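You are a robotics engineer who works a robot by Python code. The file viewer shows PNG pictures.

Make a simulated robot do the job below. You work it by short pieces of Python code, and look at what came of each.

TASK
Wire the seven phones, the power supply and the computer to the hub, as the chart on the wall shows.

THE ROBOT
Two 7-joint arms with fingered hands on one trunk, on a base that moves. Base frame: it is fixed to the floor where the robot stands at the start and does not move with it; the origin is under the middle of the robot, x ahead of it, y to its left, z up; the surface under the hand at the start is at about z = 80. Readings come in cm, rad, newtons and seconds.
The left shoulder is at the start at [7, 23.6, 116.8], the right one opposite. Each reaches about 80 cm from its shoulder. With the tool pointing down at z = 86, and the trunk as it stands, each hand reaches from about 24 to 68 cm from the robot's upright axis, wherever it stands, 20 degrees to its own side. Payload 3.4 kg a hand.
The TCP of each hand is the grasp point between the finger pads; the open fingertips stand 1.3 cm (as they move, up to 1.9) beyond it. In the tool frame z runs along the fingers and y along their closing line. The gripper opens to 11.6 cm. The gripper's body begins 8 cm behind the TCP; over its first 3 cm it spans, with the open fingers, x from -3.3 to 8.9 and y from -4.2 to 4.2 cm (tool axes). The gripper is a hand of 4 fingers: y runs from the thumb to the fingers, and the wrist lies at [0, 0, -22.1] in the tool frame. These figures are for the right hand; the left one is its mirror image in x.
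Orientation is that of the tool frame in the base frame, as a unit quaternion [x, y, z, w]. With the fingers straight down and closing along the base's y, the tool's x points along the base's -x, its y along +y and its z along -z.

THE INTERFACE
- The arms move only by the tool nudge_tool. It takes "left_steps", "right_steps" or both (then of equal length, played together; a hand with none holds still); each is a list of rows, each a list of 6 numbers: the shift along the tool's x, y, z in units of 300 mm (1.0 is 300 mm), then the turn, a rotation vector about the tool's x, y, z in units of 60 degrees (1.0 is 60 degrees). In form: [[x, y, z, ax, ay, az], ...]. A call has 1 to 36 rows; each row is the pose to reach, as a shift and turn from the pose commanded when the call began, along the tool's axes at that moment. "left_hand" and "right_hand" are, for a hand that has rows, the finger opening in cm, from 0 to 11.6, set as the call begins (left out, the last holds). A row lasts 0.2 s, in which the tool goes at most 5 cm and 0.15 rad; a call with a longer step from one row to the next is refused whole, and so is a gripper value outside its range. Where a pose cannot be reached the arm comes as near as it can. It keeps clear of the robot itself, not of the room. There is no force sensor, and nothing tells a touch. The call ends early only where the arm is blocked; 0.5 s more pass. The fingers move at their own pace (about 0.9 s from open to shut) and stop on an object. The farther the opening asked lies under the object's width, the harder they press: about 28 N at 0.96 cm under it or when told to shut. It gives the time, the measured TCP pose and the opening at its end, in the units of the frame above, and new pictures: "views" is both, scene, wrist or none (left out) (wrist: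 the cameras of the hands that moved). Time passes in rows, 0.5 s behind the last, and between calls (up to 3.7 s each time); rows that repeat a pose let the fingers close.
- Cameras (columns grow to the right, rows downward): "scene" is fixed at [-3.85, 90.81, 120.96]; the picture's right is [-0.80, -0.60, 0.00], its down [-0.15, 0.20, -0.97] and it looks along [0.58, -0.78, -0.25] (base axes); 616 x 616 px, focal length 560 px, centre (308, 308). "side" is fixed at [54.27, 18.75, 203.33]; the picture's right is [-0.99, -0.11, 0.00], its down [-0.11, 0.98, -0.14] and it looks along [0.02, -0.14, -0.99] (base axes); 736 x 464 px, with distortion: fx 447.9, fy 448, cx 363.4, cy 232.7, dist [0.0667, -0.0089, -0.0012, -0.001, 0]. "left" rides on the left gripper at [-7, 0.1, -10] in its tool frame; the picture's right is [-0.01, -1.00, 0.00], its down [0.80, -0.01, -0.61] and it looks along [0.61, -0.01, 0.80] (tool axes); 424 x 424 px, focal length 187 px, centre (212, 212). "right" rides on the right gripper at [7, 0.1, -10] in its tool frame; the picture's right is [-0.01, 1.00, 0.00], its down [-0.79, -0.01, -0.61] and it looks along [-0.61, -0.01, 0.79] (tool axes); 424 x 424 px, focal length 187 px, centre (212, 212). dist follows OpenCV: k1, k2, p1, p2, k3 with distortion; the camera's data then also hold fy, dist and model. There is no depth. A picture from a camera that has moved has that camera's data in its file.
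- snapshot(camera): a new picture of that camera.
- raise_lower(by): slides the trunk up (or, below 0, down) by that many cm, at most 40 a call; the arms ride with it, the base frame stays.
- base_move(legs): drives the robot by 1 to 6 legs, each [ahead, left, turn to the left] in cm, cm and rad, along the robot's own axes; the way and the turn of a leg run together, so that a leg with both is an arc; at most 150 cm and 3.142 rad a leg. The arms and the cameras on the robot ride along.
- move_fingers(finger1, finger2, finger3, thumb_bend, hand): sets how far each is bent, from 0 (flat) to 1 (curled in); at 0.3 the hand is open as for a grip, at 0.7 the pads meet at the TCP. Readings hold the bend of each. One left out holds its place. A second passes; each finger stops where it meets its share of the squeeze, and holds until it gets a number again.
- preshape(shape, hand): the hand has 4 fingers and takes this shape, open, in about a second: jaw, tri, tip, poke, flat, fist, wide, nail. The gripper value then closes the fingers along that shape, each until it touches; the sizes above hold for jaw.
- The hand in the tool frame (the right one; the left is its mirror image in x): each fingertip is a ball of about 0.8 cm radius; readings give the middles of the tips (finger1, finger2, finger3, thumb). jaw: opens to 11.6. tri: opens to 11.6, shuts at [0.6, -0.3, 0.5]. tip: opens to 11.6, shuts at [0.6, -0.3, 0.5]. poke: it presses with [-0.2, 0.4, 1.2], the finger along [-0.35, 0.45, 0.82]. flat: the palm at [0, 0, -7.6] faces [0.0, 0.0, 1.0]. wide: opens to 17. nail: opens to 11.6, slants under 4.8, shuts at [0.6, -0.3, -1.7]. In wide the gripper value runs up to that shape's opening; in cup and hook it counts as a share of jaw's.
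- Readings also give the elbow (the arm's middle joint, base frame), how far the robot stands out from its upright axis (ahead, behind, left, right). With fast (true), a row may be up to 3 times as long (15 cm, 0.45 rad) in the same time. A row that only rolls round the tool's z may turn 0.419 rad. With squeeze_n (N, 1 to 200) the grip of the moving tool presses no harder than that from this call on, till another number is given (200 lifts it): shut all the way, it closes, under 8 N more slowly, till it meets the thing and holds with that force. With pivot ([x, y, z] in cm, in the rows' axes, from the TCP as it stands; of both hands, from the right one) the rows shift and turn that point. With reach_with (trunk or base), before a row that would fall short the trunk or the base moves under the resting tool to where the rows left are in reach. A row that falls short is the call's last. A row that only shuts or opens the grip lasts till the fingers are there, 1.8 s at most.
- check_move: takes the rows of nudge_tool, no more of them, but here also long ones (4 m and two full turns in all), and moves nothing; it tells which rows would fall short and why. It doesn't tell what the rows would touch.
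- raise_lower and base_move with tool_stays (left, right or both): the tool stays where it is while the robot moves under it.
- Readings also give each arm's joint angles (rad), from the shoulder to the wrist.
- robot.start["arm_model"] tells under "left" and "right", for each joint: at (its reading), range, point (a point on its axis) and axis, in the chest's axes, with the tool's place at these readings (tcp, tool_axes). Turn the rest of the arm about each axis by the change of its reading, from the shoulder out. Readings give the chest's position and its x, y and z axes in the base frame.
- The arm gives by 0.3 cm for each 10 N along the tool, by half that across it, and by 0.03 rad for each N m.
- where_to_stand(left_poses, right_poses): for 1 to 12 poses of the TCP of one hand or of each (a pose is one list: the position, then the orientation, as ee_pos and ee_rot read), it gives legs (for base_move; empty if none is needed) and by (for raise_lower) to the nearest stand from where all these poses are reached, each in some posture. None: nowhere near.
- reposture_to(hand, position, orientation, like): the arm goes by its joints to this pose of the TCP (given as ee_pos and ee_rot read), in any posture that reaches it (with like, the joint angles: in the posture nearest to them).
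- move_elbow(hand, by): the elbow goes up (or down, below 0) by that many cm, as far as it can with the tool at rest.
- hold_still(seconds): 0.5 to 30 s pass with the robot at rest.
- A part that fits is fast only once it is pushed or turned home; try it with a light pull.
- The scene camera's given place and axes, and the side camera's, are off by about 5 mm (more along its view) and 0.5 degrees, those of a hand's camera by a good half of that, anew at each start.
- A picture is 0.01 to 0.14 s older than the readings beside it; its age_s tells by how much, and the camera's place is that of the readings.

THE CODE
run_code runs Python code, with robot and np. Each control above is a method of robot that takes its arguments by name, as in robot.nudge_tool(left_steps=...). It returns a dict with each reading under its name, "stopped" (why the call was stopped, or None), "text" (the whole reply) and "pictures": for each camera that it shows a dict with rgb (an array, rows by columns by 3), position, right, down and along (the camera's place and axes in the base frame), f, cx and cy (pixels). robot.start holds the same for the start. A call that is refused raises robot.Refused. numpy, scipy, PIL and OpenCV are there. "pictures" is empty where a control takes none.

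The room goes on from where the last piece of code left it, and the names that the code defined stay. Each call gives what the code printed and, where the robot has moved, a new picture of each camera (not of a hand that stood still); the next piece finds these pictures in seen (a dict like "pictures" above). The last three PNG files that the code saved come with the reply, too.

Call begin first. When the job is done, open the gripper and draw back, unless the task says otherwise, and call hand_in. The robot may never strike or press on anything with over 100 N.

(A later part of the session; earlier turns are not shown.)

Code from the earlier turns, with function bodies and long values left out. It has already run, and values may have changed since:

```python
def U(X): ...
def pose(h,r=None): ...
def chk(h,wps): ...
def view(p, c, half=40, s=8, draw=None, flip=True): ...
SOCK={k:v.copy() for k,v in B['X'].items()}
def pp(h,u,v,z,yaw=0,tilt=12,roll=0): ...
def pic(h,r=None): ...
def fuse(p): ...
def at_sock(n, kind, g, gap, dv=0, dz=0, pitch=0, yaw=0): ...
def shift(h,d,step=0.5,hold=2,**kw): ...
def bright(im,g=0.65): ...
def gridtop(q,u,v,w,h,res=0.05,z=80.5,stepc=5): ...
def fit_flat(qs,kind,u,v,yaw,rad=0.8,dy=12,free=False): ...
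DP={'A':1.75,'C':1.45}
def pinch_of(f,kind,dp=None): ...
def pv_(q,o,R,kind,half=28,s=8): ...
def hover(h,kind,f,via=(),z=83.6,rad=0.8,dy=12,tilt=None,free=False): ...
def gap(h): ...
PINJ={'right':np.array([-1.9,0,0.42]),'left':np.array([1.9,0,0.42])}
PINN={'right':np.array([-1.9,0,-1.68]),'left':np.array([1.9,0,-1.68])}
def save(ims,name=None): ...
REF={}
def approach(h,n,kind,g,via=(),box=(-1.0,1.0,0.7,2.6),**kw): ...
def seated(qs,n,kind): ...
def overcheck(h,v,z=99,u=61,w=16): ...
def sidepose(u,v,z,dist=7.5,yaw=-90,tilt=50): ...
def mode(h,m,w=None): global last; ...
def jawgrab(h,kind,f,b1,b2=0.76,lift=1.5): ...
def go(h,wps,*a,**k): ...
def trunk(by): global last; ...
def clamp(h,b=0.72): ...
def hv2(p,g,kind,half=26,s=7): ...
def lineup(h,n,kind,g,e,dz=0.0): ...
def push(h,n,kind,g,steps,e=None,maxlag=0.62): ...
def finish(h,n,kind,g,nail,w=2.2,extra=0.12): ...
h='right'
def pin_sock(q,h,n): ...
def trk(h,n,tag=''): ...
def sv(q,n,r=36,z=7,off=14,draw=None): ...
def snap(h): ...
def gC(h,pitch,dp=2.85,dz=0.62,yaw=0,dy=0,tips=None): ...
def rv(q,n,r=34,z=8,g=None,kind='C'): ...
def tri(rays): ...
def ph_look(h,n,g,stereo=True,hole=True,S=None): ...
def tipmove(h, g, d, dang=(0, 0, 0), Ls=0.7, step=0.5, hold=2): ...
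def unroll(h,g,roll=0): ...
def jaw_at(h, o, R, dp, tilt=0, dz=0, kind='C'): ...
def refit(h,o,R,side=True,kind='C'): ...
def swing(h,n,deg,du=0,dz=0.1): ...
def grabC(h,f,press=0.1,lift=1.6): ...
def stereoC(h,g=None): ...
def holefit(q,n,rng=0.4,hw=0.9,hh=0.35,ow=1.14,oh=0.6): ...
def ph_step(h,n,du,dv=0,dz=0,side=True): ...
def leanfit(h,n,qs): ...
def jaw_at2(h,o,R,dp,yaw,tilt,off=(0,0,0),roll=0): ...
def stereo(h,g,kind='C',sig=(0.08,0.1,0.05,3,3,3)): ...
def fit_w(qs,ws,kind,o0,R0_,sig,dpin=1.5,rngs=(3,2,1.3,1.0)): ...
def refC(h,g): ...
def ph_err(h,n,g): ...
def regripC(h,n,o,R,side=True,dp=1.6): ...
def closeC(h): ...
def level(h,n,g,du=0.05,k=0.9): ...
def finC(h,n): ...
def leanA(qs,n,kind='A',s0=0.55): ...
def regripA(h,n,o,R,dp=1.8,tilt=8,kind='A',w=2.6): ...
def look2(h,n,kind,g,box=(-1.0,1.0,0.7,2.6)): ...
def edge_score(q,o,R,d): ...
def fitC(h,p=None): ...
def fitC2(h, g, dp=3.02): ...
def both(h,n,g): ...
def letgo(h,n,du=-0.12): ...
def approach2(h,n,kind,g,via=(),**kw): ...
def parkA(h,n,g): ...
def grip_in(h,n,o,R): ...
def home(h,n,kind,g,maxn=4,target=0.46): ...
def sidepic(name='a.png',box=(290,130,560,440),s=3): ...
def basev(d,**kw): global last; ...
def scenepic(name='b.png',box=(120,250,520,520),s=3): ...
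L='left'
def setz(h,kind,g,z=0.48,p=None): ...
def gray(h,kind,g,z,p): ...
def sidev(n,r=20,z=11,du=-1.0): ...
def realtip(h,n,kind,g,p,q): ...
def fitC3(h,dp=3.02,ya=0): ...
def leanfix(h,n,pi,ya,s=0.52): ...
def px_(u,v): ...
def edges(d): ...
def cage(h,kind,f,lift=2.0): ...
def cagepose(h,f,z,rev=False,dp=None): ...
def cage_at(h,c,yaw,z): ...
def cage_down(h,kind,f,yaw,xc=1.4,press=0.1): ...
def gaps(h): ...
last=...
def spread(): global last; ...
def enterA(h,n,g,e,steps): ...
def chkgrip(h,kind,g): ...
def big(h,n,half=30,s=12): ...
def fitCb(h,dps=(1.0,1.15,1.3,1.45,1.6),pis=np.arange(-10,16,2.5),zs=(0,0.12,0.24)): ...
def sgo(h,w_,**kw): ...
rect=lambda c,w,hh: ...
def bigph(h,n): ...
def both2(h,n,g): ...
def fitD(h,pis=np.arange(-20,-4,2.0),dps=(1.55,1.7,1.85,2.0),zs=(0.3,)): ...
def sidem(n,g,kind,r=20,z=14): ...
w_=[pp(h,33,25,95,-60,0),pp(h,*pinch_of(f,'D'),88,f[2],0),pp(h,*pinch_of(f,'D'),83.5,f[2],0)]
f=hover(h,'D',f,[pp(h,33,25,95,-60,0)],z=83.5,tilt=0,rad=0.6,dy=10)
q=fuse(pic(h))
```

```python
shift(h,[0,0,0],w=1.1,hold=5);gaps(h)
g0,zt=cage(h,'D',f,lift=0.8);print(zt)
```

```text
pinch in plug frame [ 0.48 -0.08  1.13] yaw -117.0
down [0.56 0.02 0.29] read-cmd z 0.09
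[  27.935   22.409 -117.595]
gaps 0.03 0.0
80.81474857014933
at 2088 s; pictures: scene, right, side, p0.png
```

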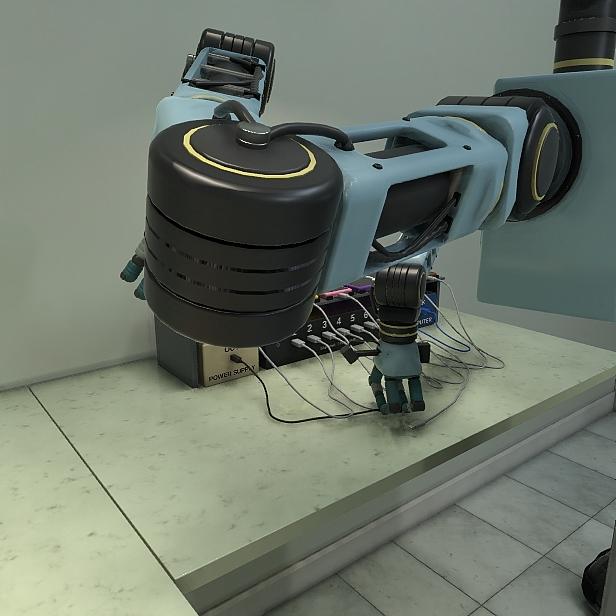

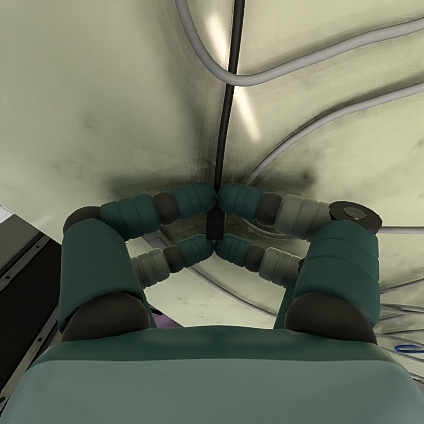

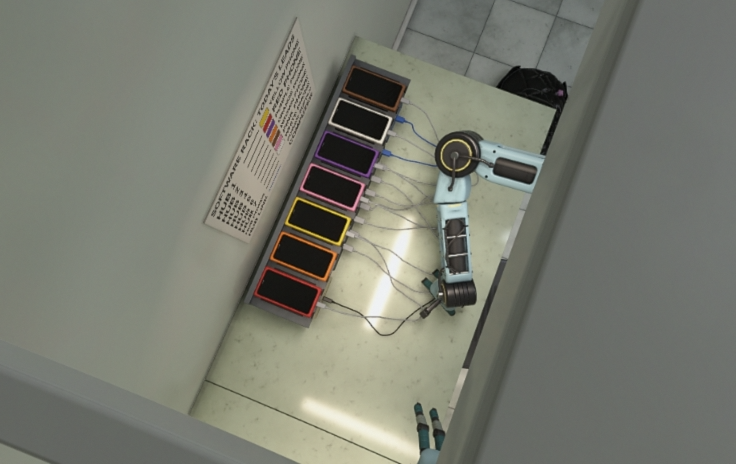

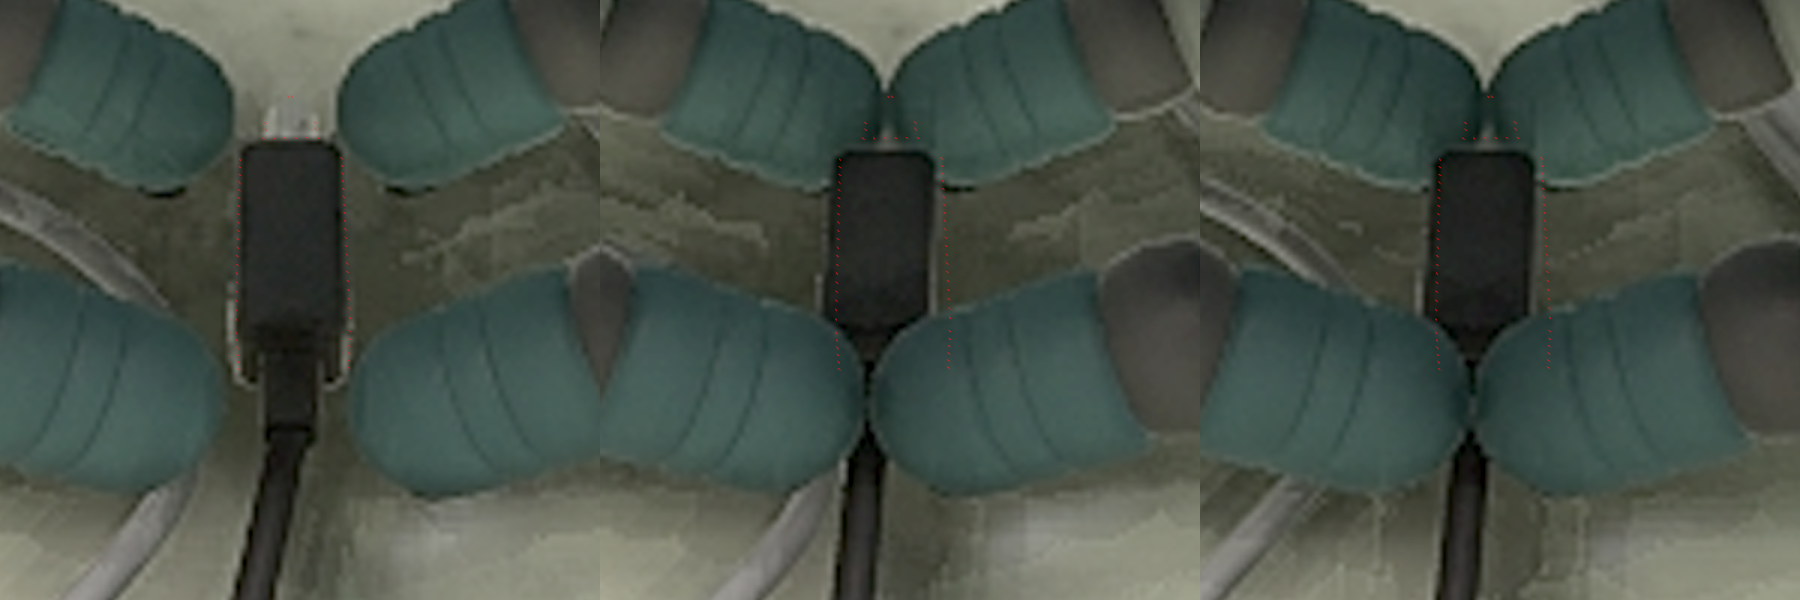

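```python
print('left tips',[U(pose(L)[0]+pose(L)[1]@np.array(t_)).round(1).tolist() for t_ in last['left_fingertips']], U(pose(L)[0]).round(1), U(pose(L)[0]-22*pose(L)[1][:,2]).round(1))
w_=[pp(h,27.5,22,82.6,-117.6,0),pp(h,25,27,82.6,-112,0),pp(h,23.5,32,82.6,-100,0)]
sgo(h,w_,step=1.0,astep=0.06)
q=fuse(pic(h))
save([gridtop(q,32,36,26,26,0.04,z=80.4)])
```

```text
left tips [[25.9, 48.8, 107.5], [29.6, 48.8, 108.8], [29.5, 65.2, 108.8], [25.9, 65.2, 107.5]] [ 27.8  57.  107.8] [ 20.4  57.  128.5]
right pinch [23.429 32.068 82.49 ] err [-0.072  0.068 -0.11 ] deg [0.   0.   0.02]
at 2091 s; pictures: scene, right, side, p1.png
```

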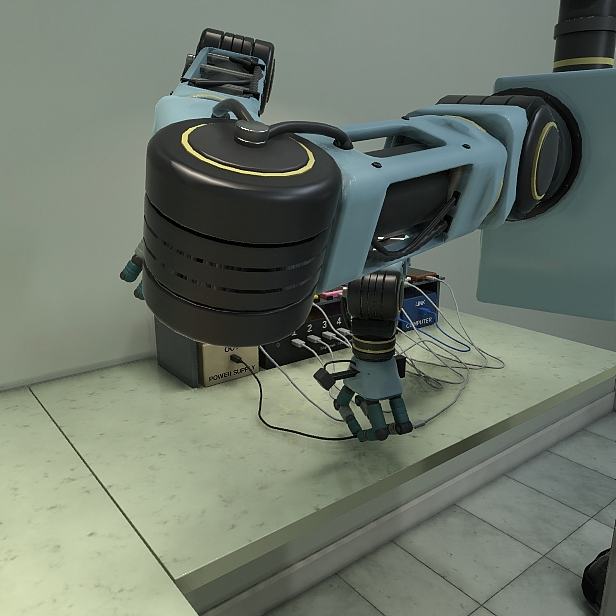

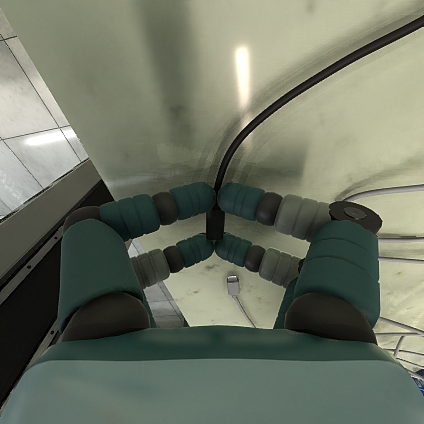

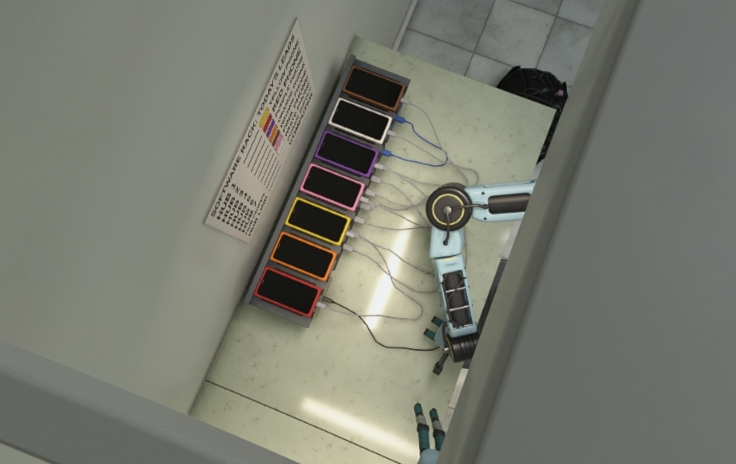

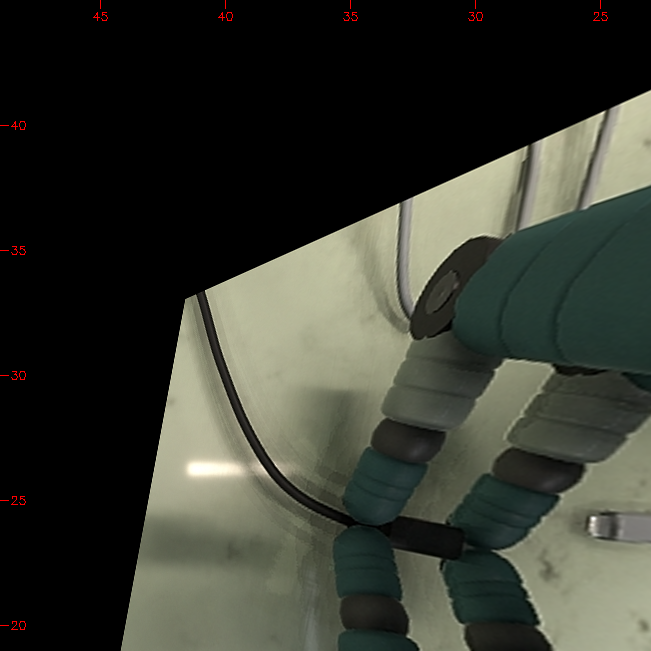

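```python
w_=[pp(h,26,33.5,82.4,-75,0),pp(h,28,35,82.4,-55,0),pp(h,27,33.0,82.2,-78,0)]
sgo(h,w_,step=1.0,astep=0.07)
q=fuse(pic(h))
save([gridtop(q,30,37,20,20,0.04,z=80.4)])
```

```text
right pinch [27.085 33.003 82.41 ] err [0.074 0.    0.21 ] deg [-0.04  0.16  0.2 ]
at 2096 s; pictures: scene, right, side, p2.png
```

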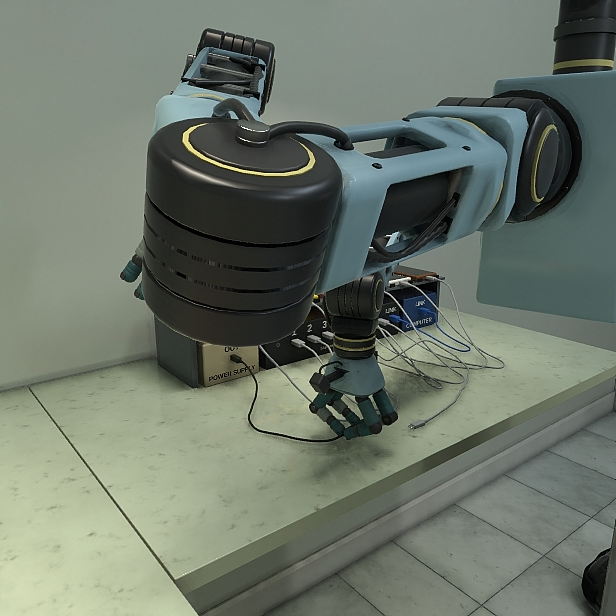

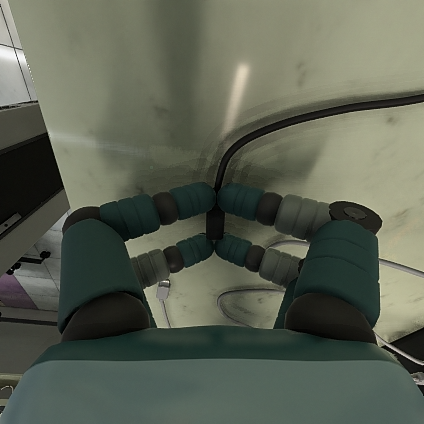

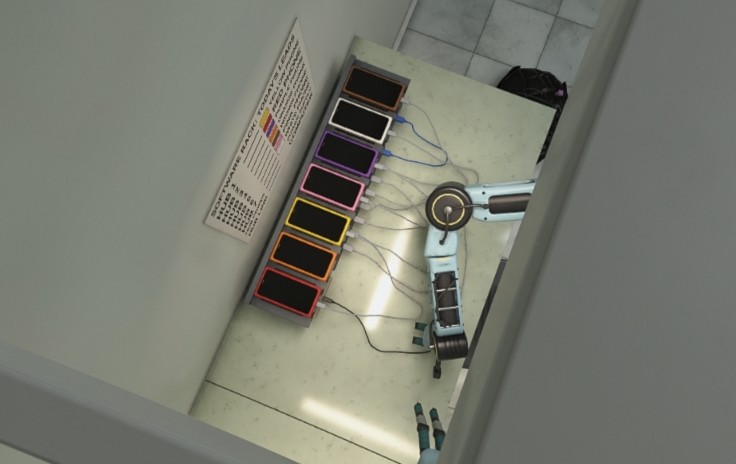

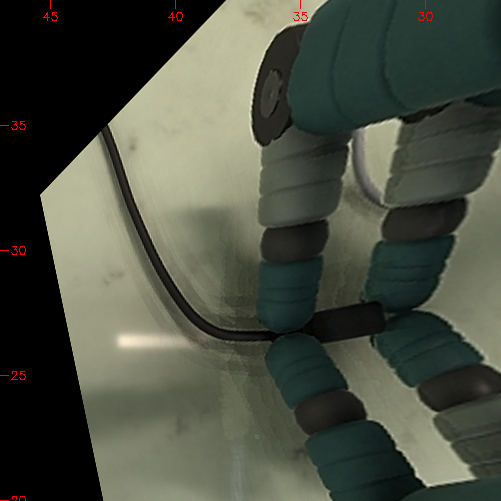

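```python
go(h,[pp(h,27.2,32.6,81.3,-82,0),pp(h,27.2,32.6,zt+0.06,-82,0)],step=0.4,blend=0)
shift(h,[0,0,0],w=1.8,hold=6)
shift(h,[0,0,3],step=1.0)
q=fuse(pic(h))
f,(o,R)=fit_flat([q],'D',27.1,33.3,-84,rad=0.7,dy=20);print(f)
save([gridtop(q,28,36,14,14,0.025,z=80.4,stepc=2),pv_(q,o,R,'D',40,7)])
```

```text
right pinch [27.212 32.551 81.117] err [ 0.007 -0.048  0.245] deg [0.06 0.1  0.06]
[  26.616   33.176 -107.769]
at 2100 s; pictures: scene, right, side, p3.png
```

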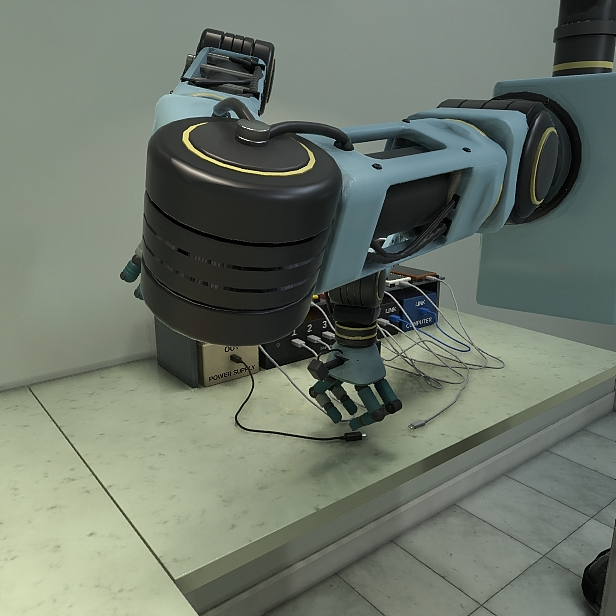

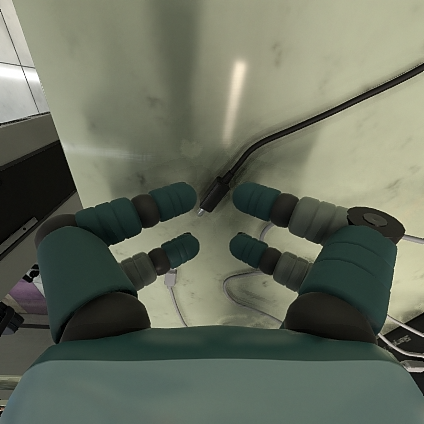

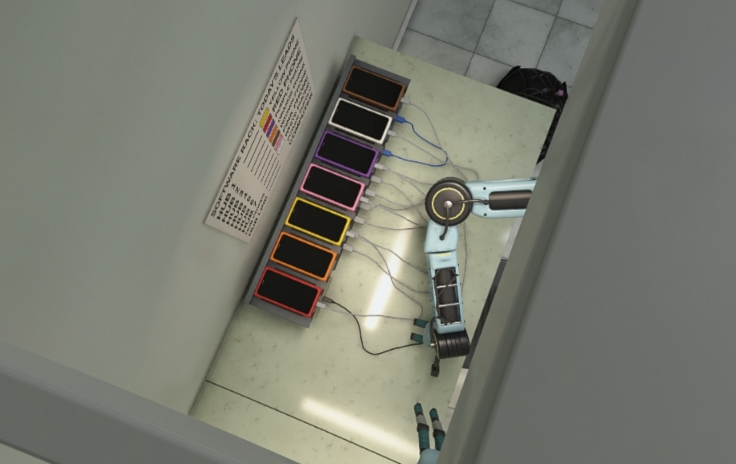

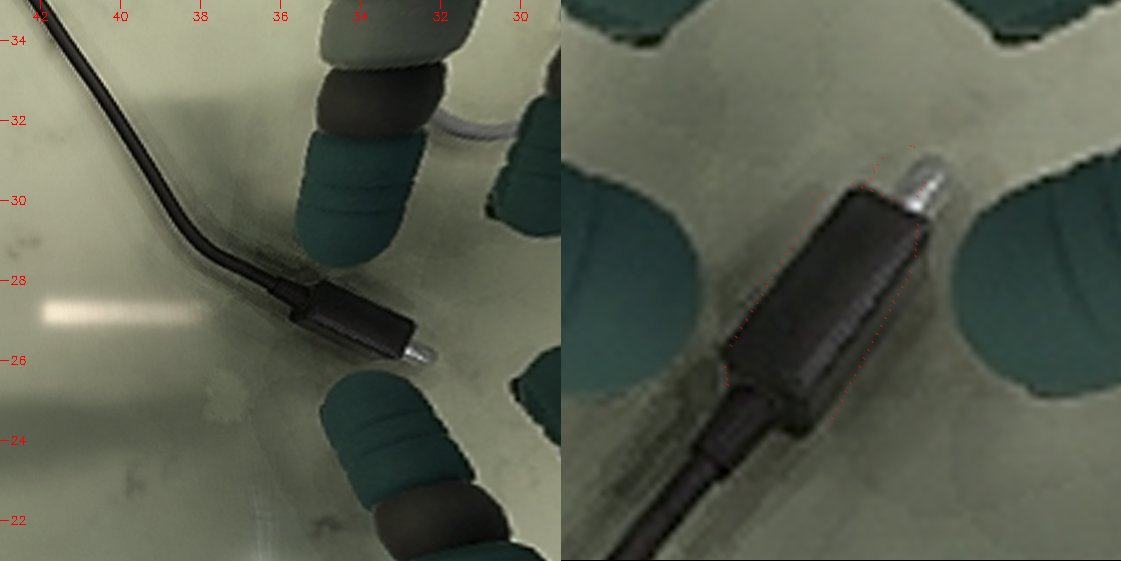

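```python
shift(h,[0,0,4],step=1.5)
DP['D']=1.7;TILT=12
mode(h,'jaw',0.64)
f=np.array([26.5,33.1,-113.])
w_=[pp(h,*pinch_of(f,'D'),87.1,f[2],12),pp(h,*pinch_of(f,'D'),83.6,f[2],12),pp(h,*pinch_of(f,'D'),81,f[2],12)]
t_=chk(h,w_);print(t_)
if t_.startswith('every'): f=hover(h,'D',f,z=83.6,rad=0.5,dy=8)
```

```text
right tips [-1.93  2.21  0.72] [-1.85 -2.19  0.65] gap 2.8 bend [0.0, 0.6, 0.6, 0.0]
right tips [-1.89  1.8   0.35] [-1.94 -1.61  0.46] gap 1.81 bend [0.0, 0.64, 0.64, 0.0]
every row is in reach
right fingertips at the last pose, as now bent (base frame): [[45.4, 23.5, 81.8], [37.0, 25.0, 81.0], [34.3, 27.1, 80.9], [31.0, 35.0, 81.7]]
right pinch [27.144 34.698 83.836] err [-0.019  0.033  0.244] deg [ 0.29  0.07 -0.04]
plug [  26.57   33.35 -115.76] moved [ 0.07  0.25 -2.76]
at 2108 s; pictures: scene, right, side, p4.png
```

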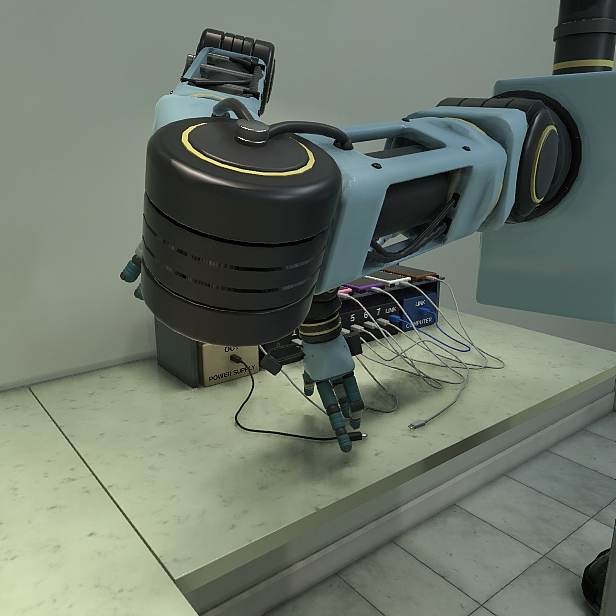

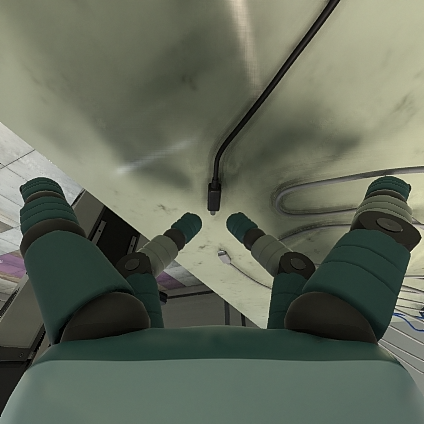

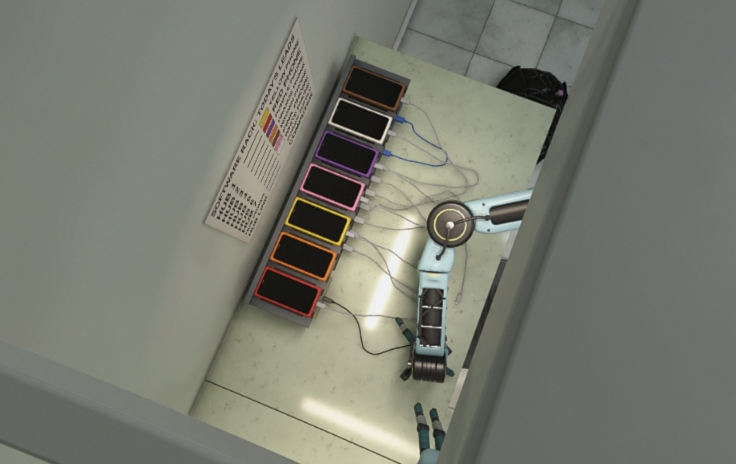

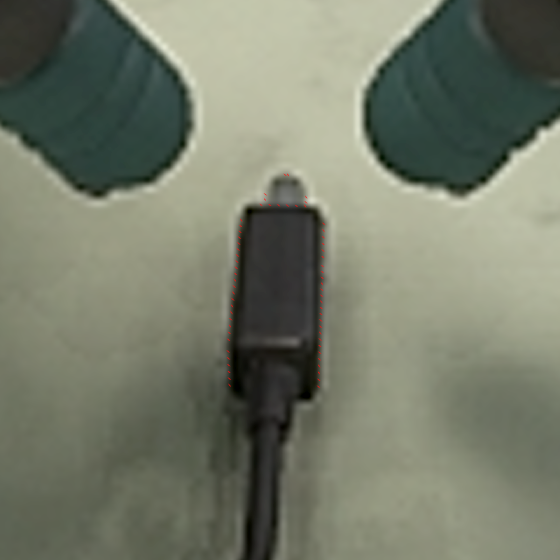

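```python
g,ims=jawgrab(h,'D',f,0.667)
save(ims)
```

```text
pinch in plug frame [-1.73 -0.1   1.2 ] yaw -116.4
down [-1.68  0.02  0.39] read-cmd z -0.08
right tips [-1.94  1.46  0.38] [-1.91 -1.38  0.46] gap 1.24 bend [0.0, 0.66, 0.66, 0.0]
right tips [-1.92  1.14  0.41] [-1.9  -1.13  0.41] gap 0.67 bend [0.0, 0.68, 0.68, 0.0]
in hand: shift [0.019 0.013 0.08 ] roll,pitch,yaw [ 0.8  0.  -0.7] n 30 med px 0.09
  pinch in plug [-1.7   0.02  0.32] gaps 0.67 16.77 pitch in hand 12.1
at 2115 s; pictures: scene, right, side, p5.png
```

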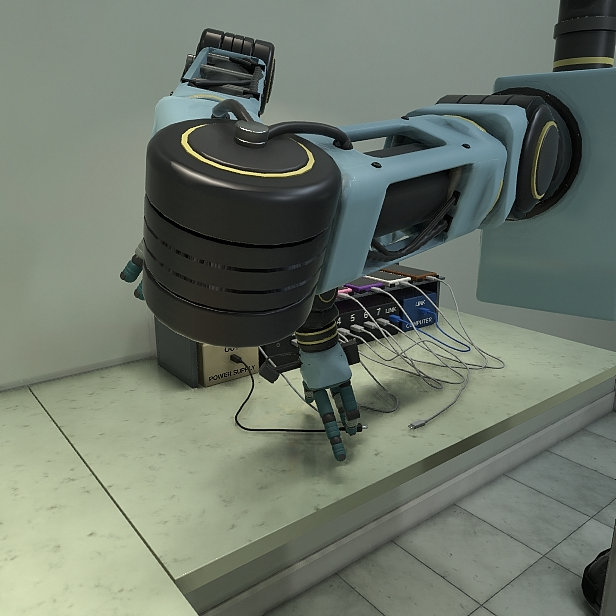

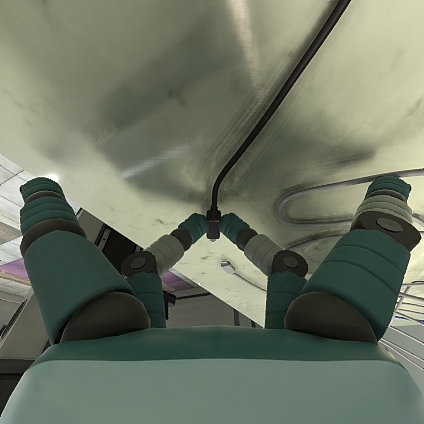

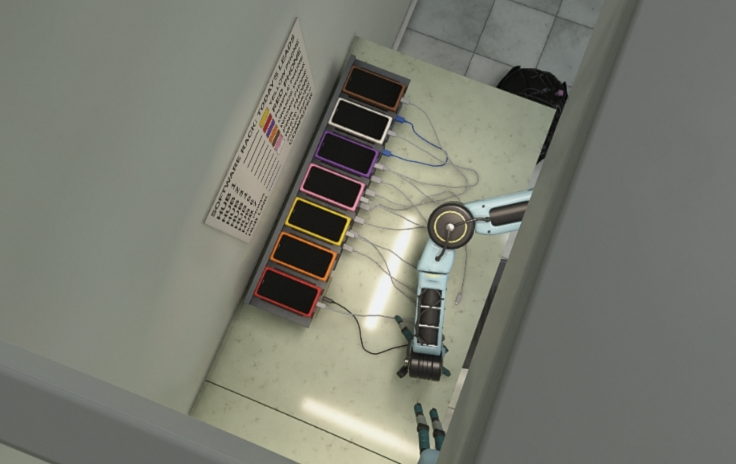

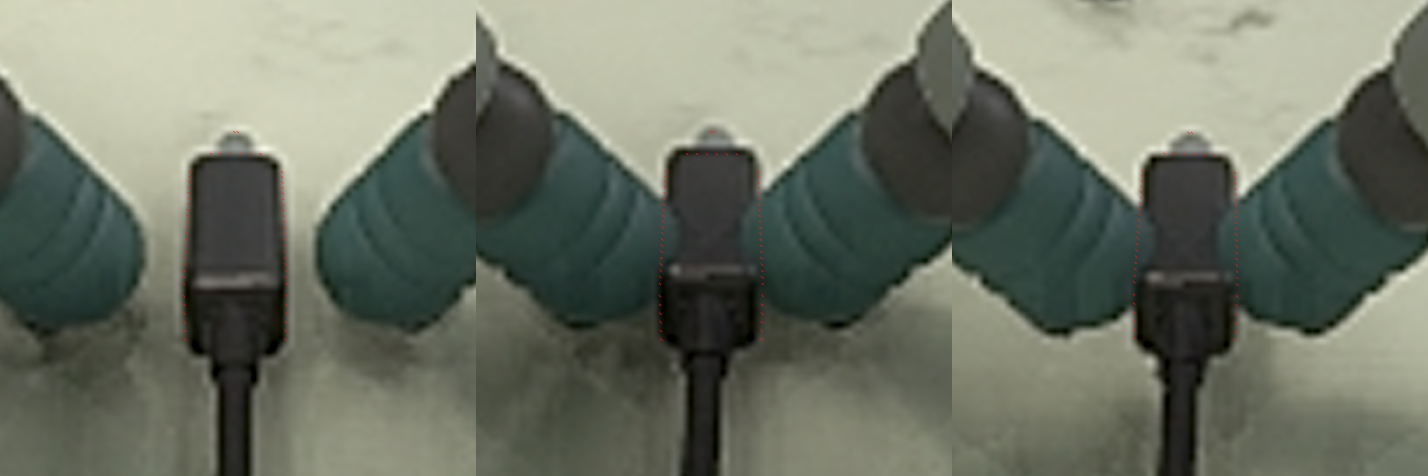

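```python
shift(h,[0,0,2.0],step=0.7)
clamp(h)
g,im=fitD(h);save([im,bright(view(pic(h),(212,195),70,4),.7)])
```

```text
right tips [-1.92  1.14  0.41] [-1.9  -1.13  0.41] gap 0.67 bend [0.28, 0.68, 0.68, 0.3]
right tips [-1.92  1.14  0.41] [-1.9  -1.13  0.41] gap 0.67 bend [0.48, 0.68, 0.68, 0.6]
right tips [-1.92  1.14  0.41] [-1.9  -1.13  0.41] gap 0.67 bend [0.69, 0.68, 0.68, 0.71]
[  6.7  -10.     1.55   0.3    0.    -3.  ]
[  5.98 -14.     1.7    0.3    0.    -3.  ]
[  4.57 -12.     1.55   0.3    0.    -3.  ]
in hand: shift [ 0.035 -0.011  0.001] roll,pitch,yaw [-0.   1.1  1.3] n 30 med px 0.11
pinch in plug [-1.64  0.01  0.29] pitch up -11.1 (np.float64(0.67), np.float64(0.08))
at 2119 s; pictures: scene, right, side, p6.png
```

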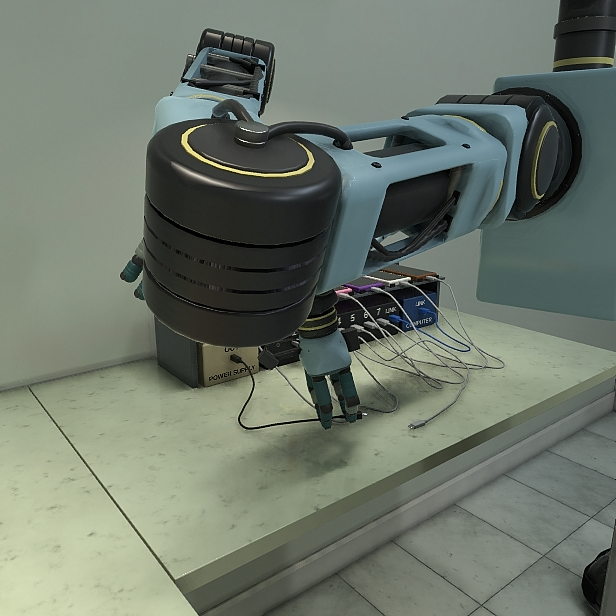

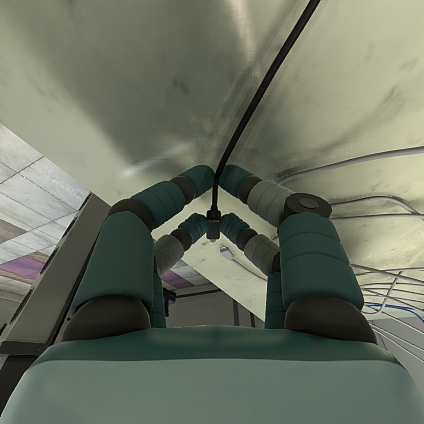

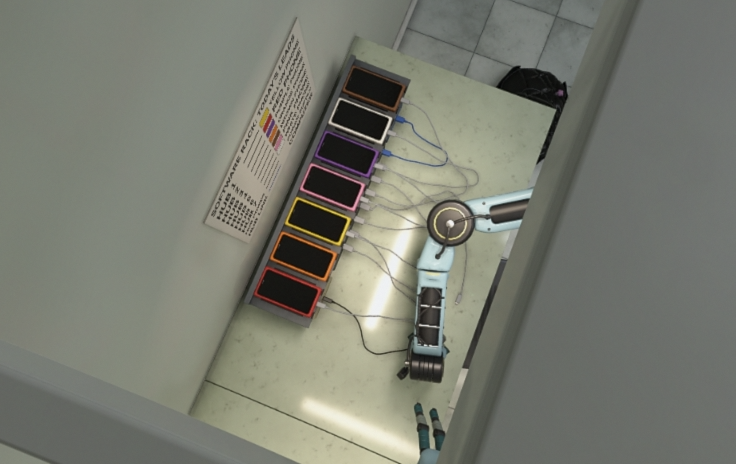

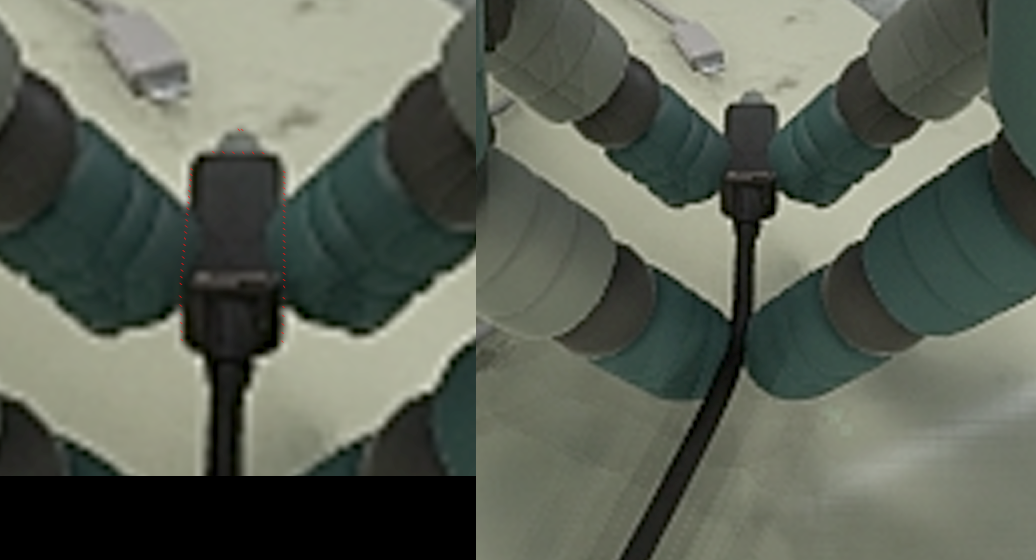

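```python
n='P';DP['D']=1.64
w_=[pp(h,29.5,30,86,-85,12),pp(h,36,27.5,86.5,-45,12),pp(h,44,27,86.5,-12,12)]
sgo(h,w_,step=1.5,astep=0.09)
g2,im=fitD(h);save([im]);scenepic('b.png',(180,280,480,460),4)
```

```text
right pinch [44.151 26.881 86.563] err [ 0.152 -0.118  0.064] deg [ 0.34 -0.04 -0.04]
[  6.93 -12.     1.7    0.3    0.     0.  ]
[  5.36 -12.     1.7    0.3    0.    -3.  ]
[  4.69 -14.     1.85   0.3    0.     0.  ]
in hand: shift [-0.017 -0.01   0.001] roll,pitch,yaw [ 0.1 -0.5 -1. ] n 30 med px 0.1
pinch in plug [-1.74  0.01  0.29] pitch up -11.5 (np.float64(0.67), np.float64(0.08))
at 2124 s; pictures: scene, right, side, p0.png, b.png
```

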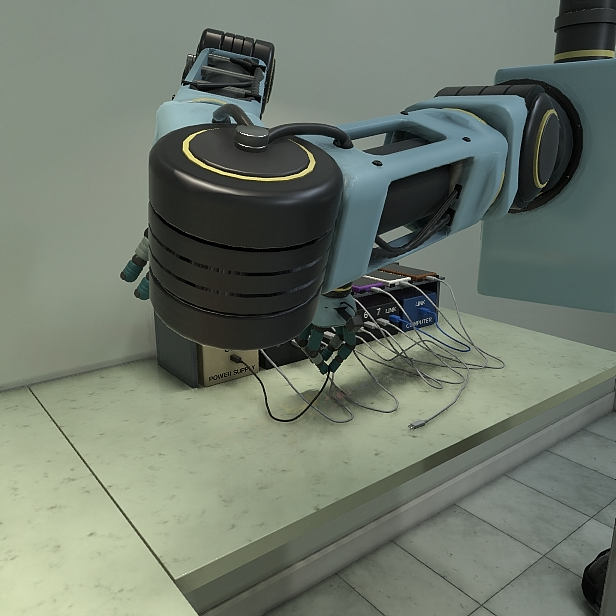

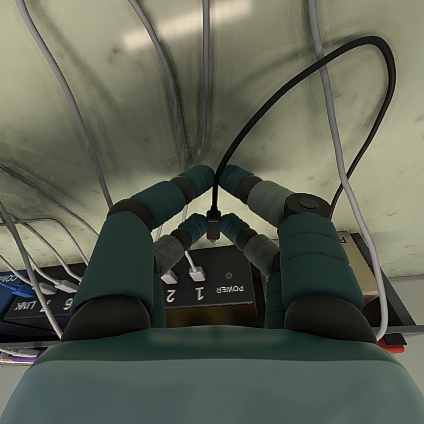

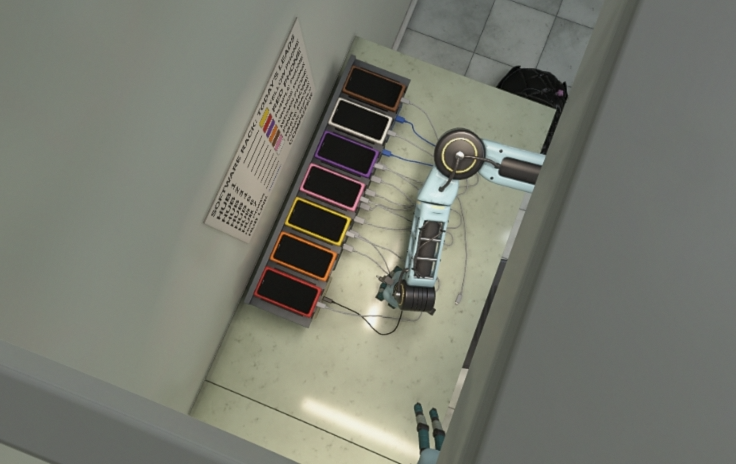

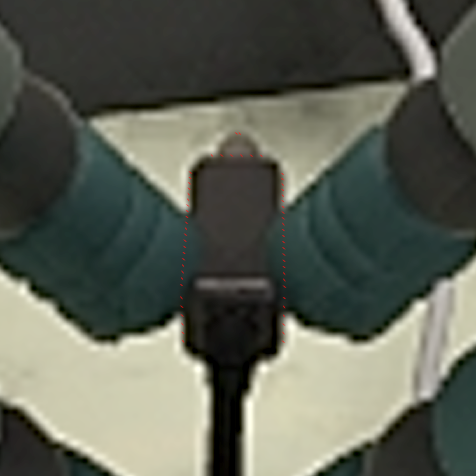

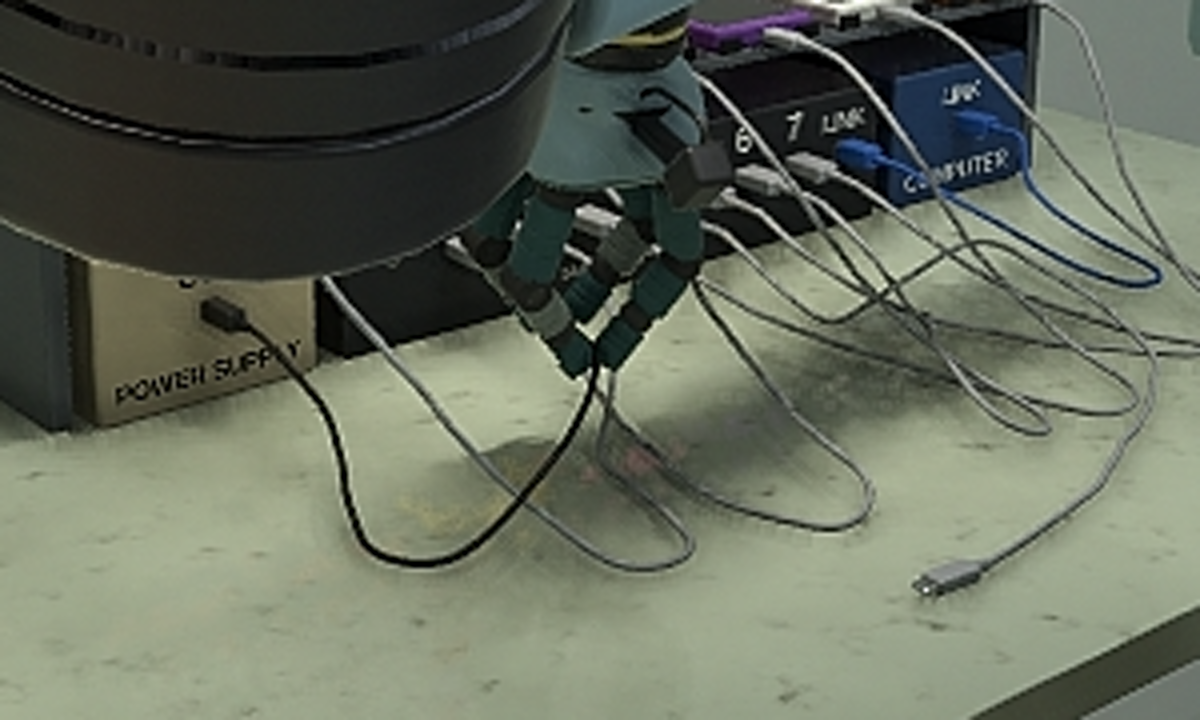

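```python
g=g2;DP['D']=1.7
sgo(h,[at_sock(n,'D',g,6,dz=1.0),at_sock(n,'D',g,3.5,dz=0.3)],step=1.2,astep=0.08)
g,e,im=approach2(h,n,'D',g);print(e);save([im])
```

```text
right pinch [51.542 26.01  85.5  ] err [-0.112 -0.08   0.069] deg [ 0.05 -0.11 -0.21]
right pinch [53.917 25.951 85.264] err [ 0.063 -0.13   0.129] deg [ 0.05 -0.23 -0.09]
in hand: shift [0.    0.021 0.   ] roll,pitch,yaw [ 0.1 -4.3 -2.6] n 17 med px 0.12
  gaps 0.67 0.08 pinch in plug [-1.72 -0.01  0.3 ]
 tip vs P: seen [-1.3  -0.17  0.18] read [-1.25 -0.19  0.26] cmd [-1.29 -0.13  0.23] ang [ 0.2 -4.5 -2.7] r2 0.95
[-1.297 -0.169  0.183]
at 2128 s; pictures: scene, right, side, p1.png
```

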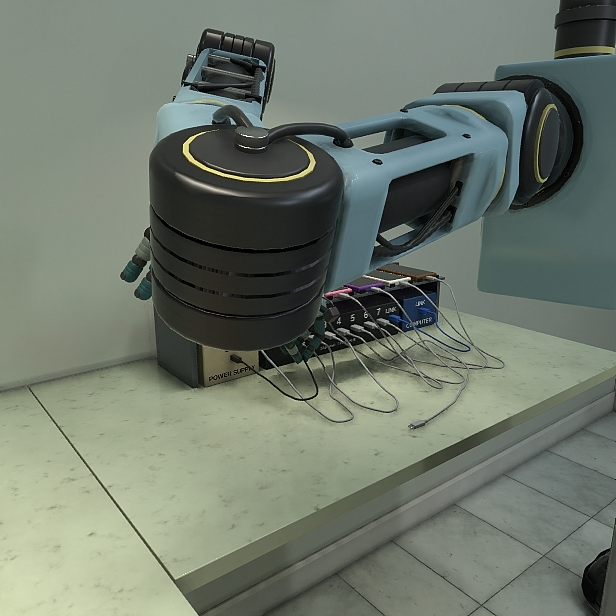

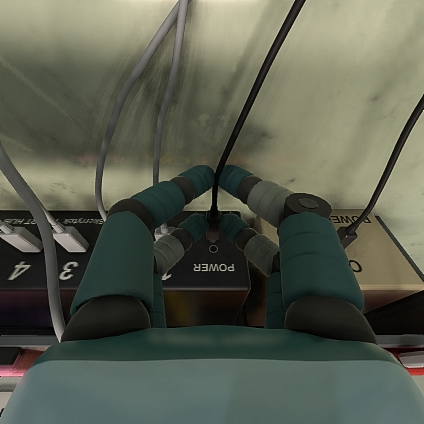

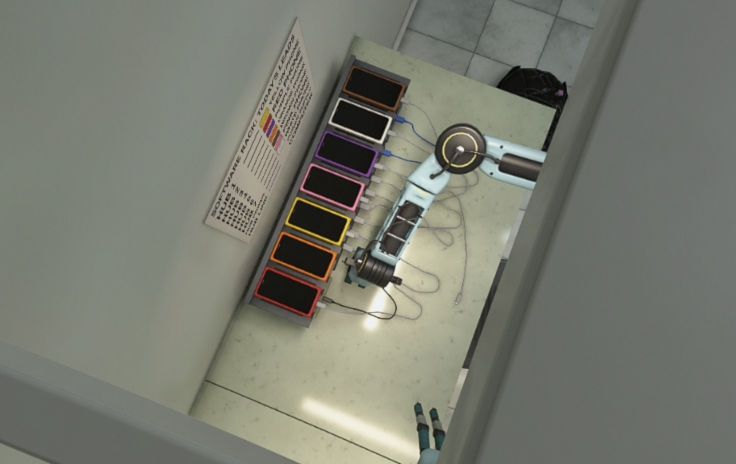

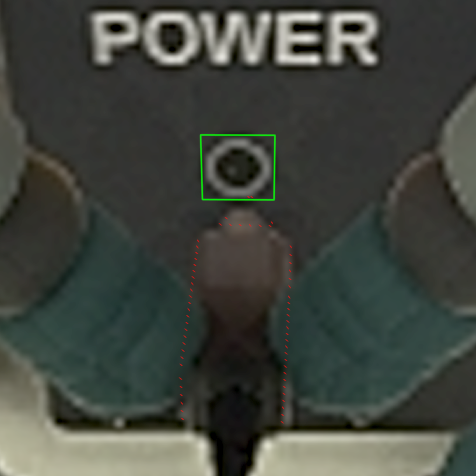

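```python
v=26.05
print(last['left_bend'])
sgo(L,[pp(L,44,v+34,102,-70,30)],astep=0.14)
sgo(L,[sidepose(44,v+4,94,17),sidepose(45.0,v,89,17)])
shift(h,[0,0,0])
save([sidem(n,g,'D'),sidem(n,g2,'D')])
```

```text
[0.12, 0.12, 0.12, 0.16]
left pinch [ 43.832  60.218 101.862] err [-0.166  0.166 -0.144] deg [-0.23  0.08 -0.08]
left hand would fall short: row 1, 2 (row 1: joint 7 at its end (1 is at the shoulder); short by 0.6 cm and 0.017 rad; another posture of the arm reaches the last pose; with reach_with the robot looks for a place from which the rows are in reach)
left fingertips at the last pose, as now bent (base frame): [[47.7, 33.1, 86.8], [47.0, 30.7, 89.7], [62.8, 26.4, 89.8], [63.5, 28.7, 86.9]]
Traceback (most recent call last):
  File "code434", line 4, in <module>
    sgo(L,[sidepose(44,v+4,94,17),sidepose(45.0,v,89,17)])
    ~~~^^^^^^^^^^^^^^^^^^^^^^^^^^^^^^^^^^^^^^^^^^^^^^^^^^^
  File "code351", line 4, in sgo
    if not t.startswith('every row'): print(t);raise RuntimeError('not in reach')
                                               ^^^^^^^^^^^^^^^^^^^^^^^^^^^^^^^^^^
RuntimeError: not in reach
at 2135 s; pictures: scene, left, side
```

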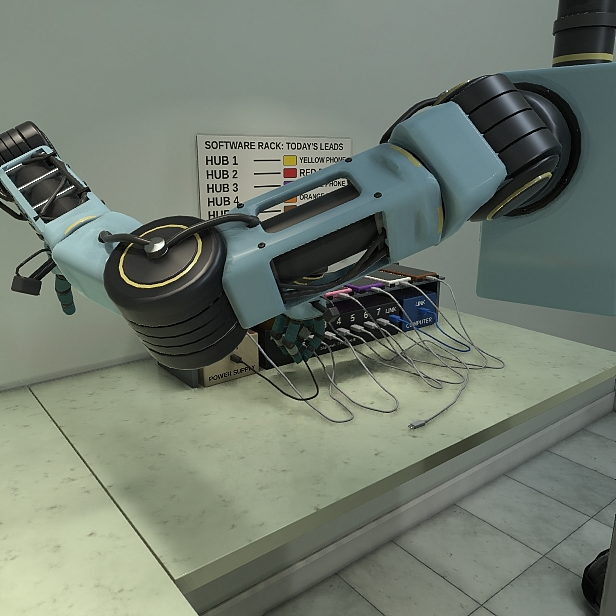

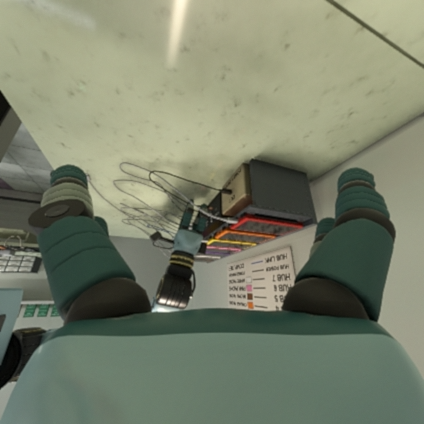

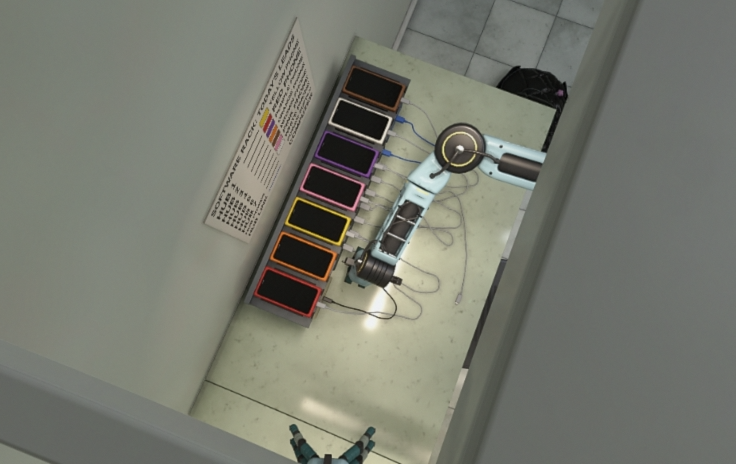

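```python
sgo(L,[sidepose(47.5,v+4,94,17,-80,45),sidepose(48,v,89,16.5,-80,45)])
shift(h,[0,0,0])
save([sidem(n,g,'D'),sidem(n,g2,'D')])
```

```text
left pinch [45.617 40.913 89.118] err [0.199 0.228 0.07 ] deg [-0.04 -0.12  0.03]
at 2144 s; pictures: scene, left, side, p2.png
```

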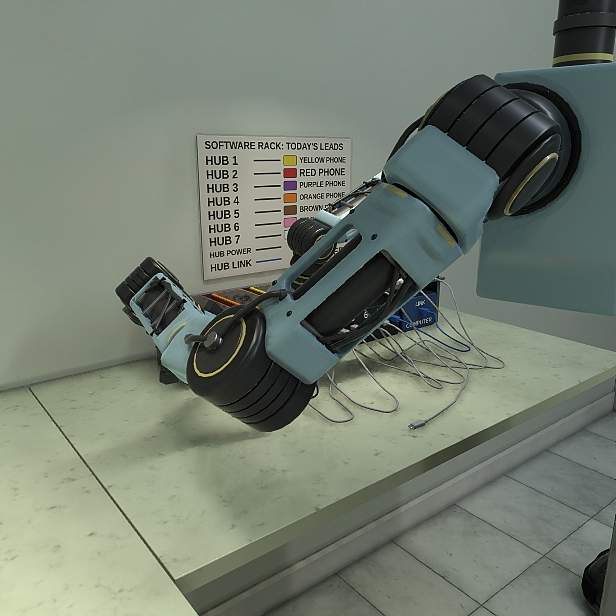

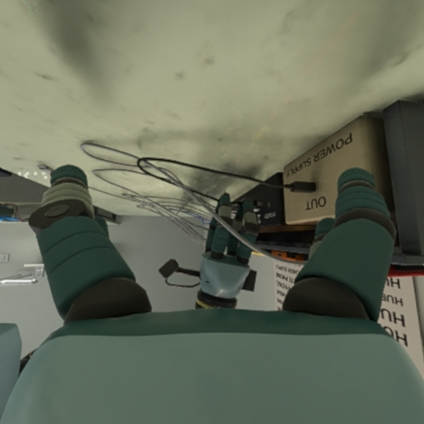

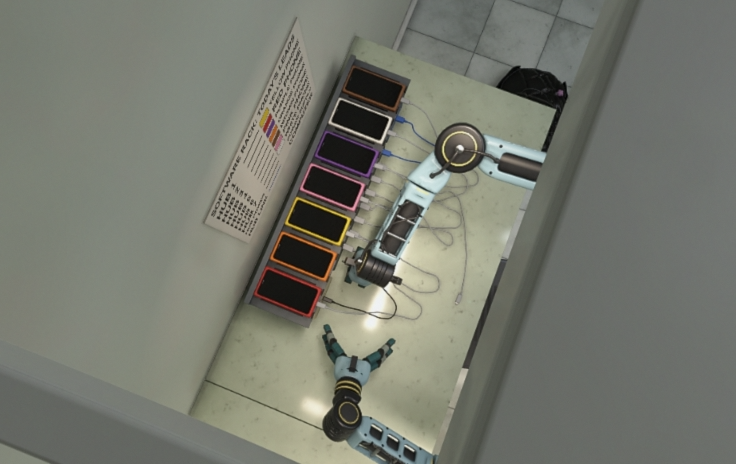

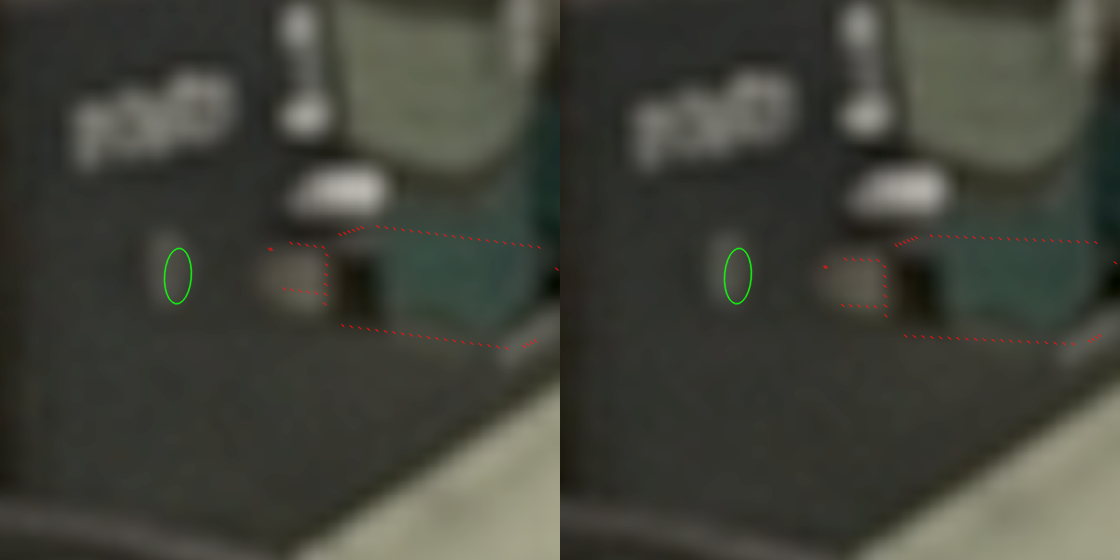

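```python
print('left elbow',U(np.array(last['left_elbow'])) if 'left_elbow' in last else [k for k in last if 'elbow' in k])
g=g2
e,im=look2(h,n,'D',g)
e,im2=lineup(h,n,'D',g,e,0.0)
save([im,im2,sidem(n,g,'D')])
```

```text
left elbow [ 12.084  60.914 102.65 ]
 tip vs P: seen [-1.12 -0.12 -0.08] read [-1.1  -0.04 -0.03] cmd [-1.28 -0.03  0.04] ang [ 0.2 -0.2 -0.2] r2 0.94
gap tip seen [-0.8   0.03  0.04] cmd [-0.76  0.08  0.11] lag [0.04 0.05 0.08] m 0.99
gap tip seen [-0.1  -0.02 -0.04] cmd [-0.16  0.05  0.08] lag [-0.06  0.07  0.12] m 0.98
at 2151 s; pictures: scene, right, side, p3.png
```

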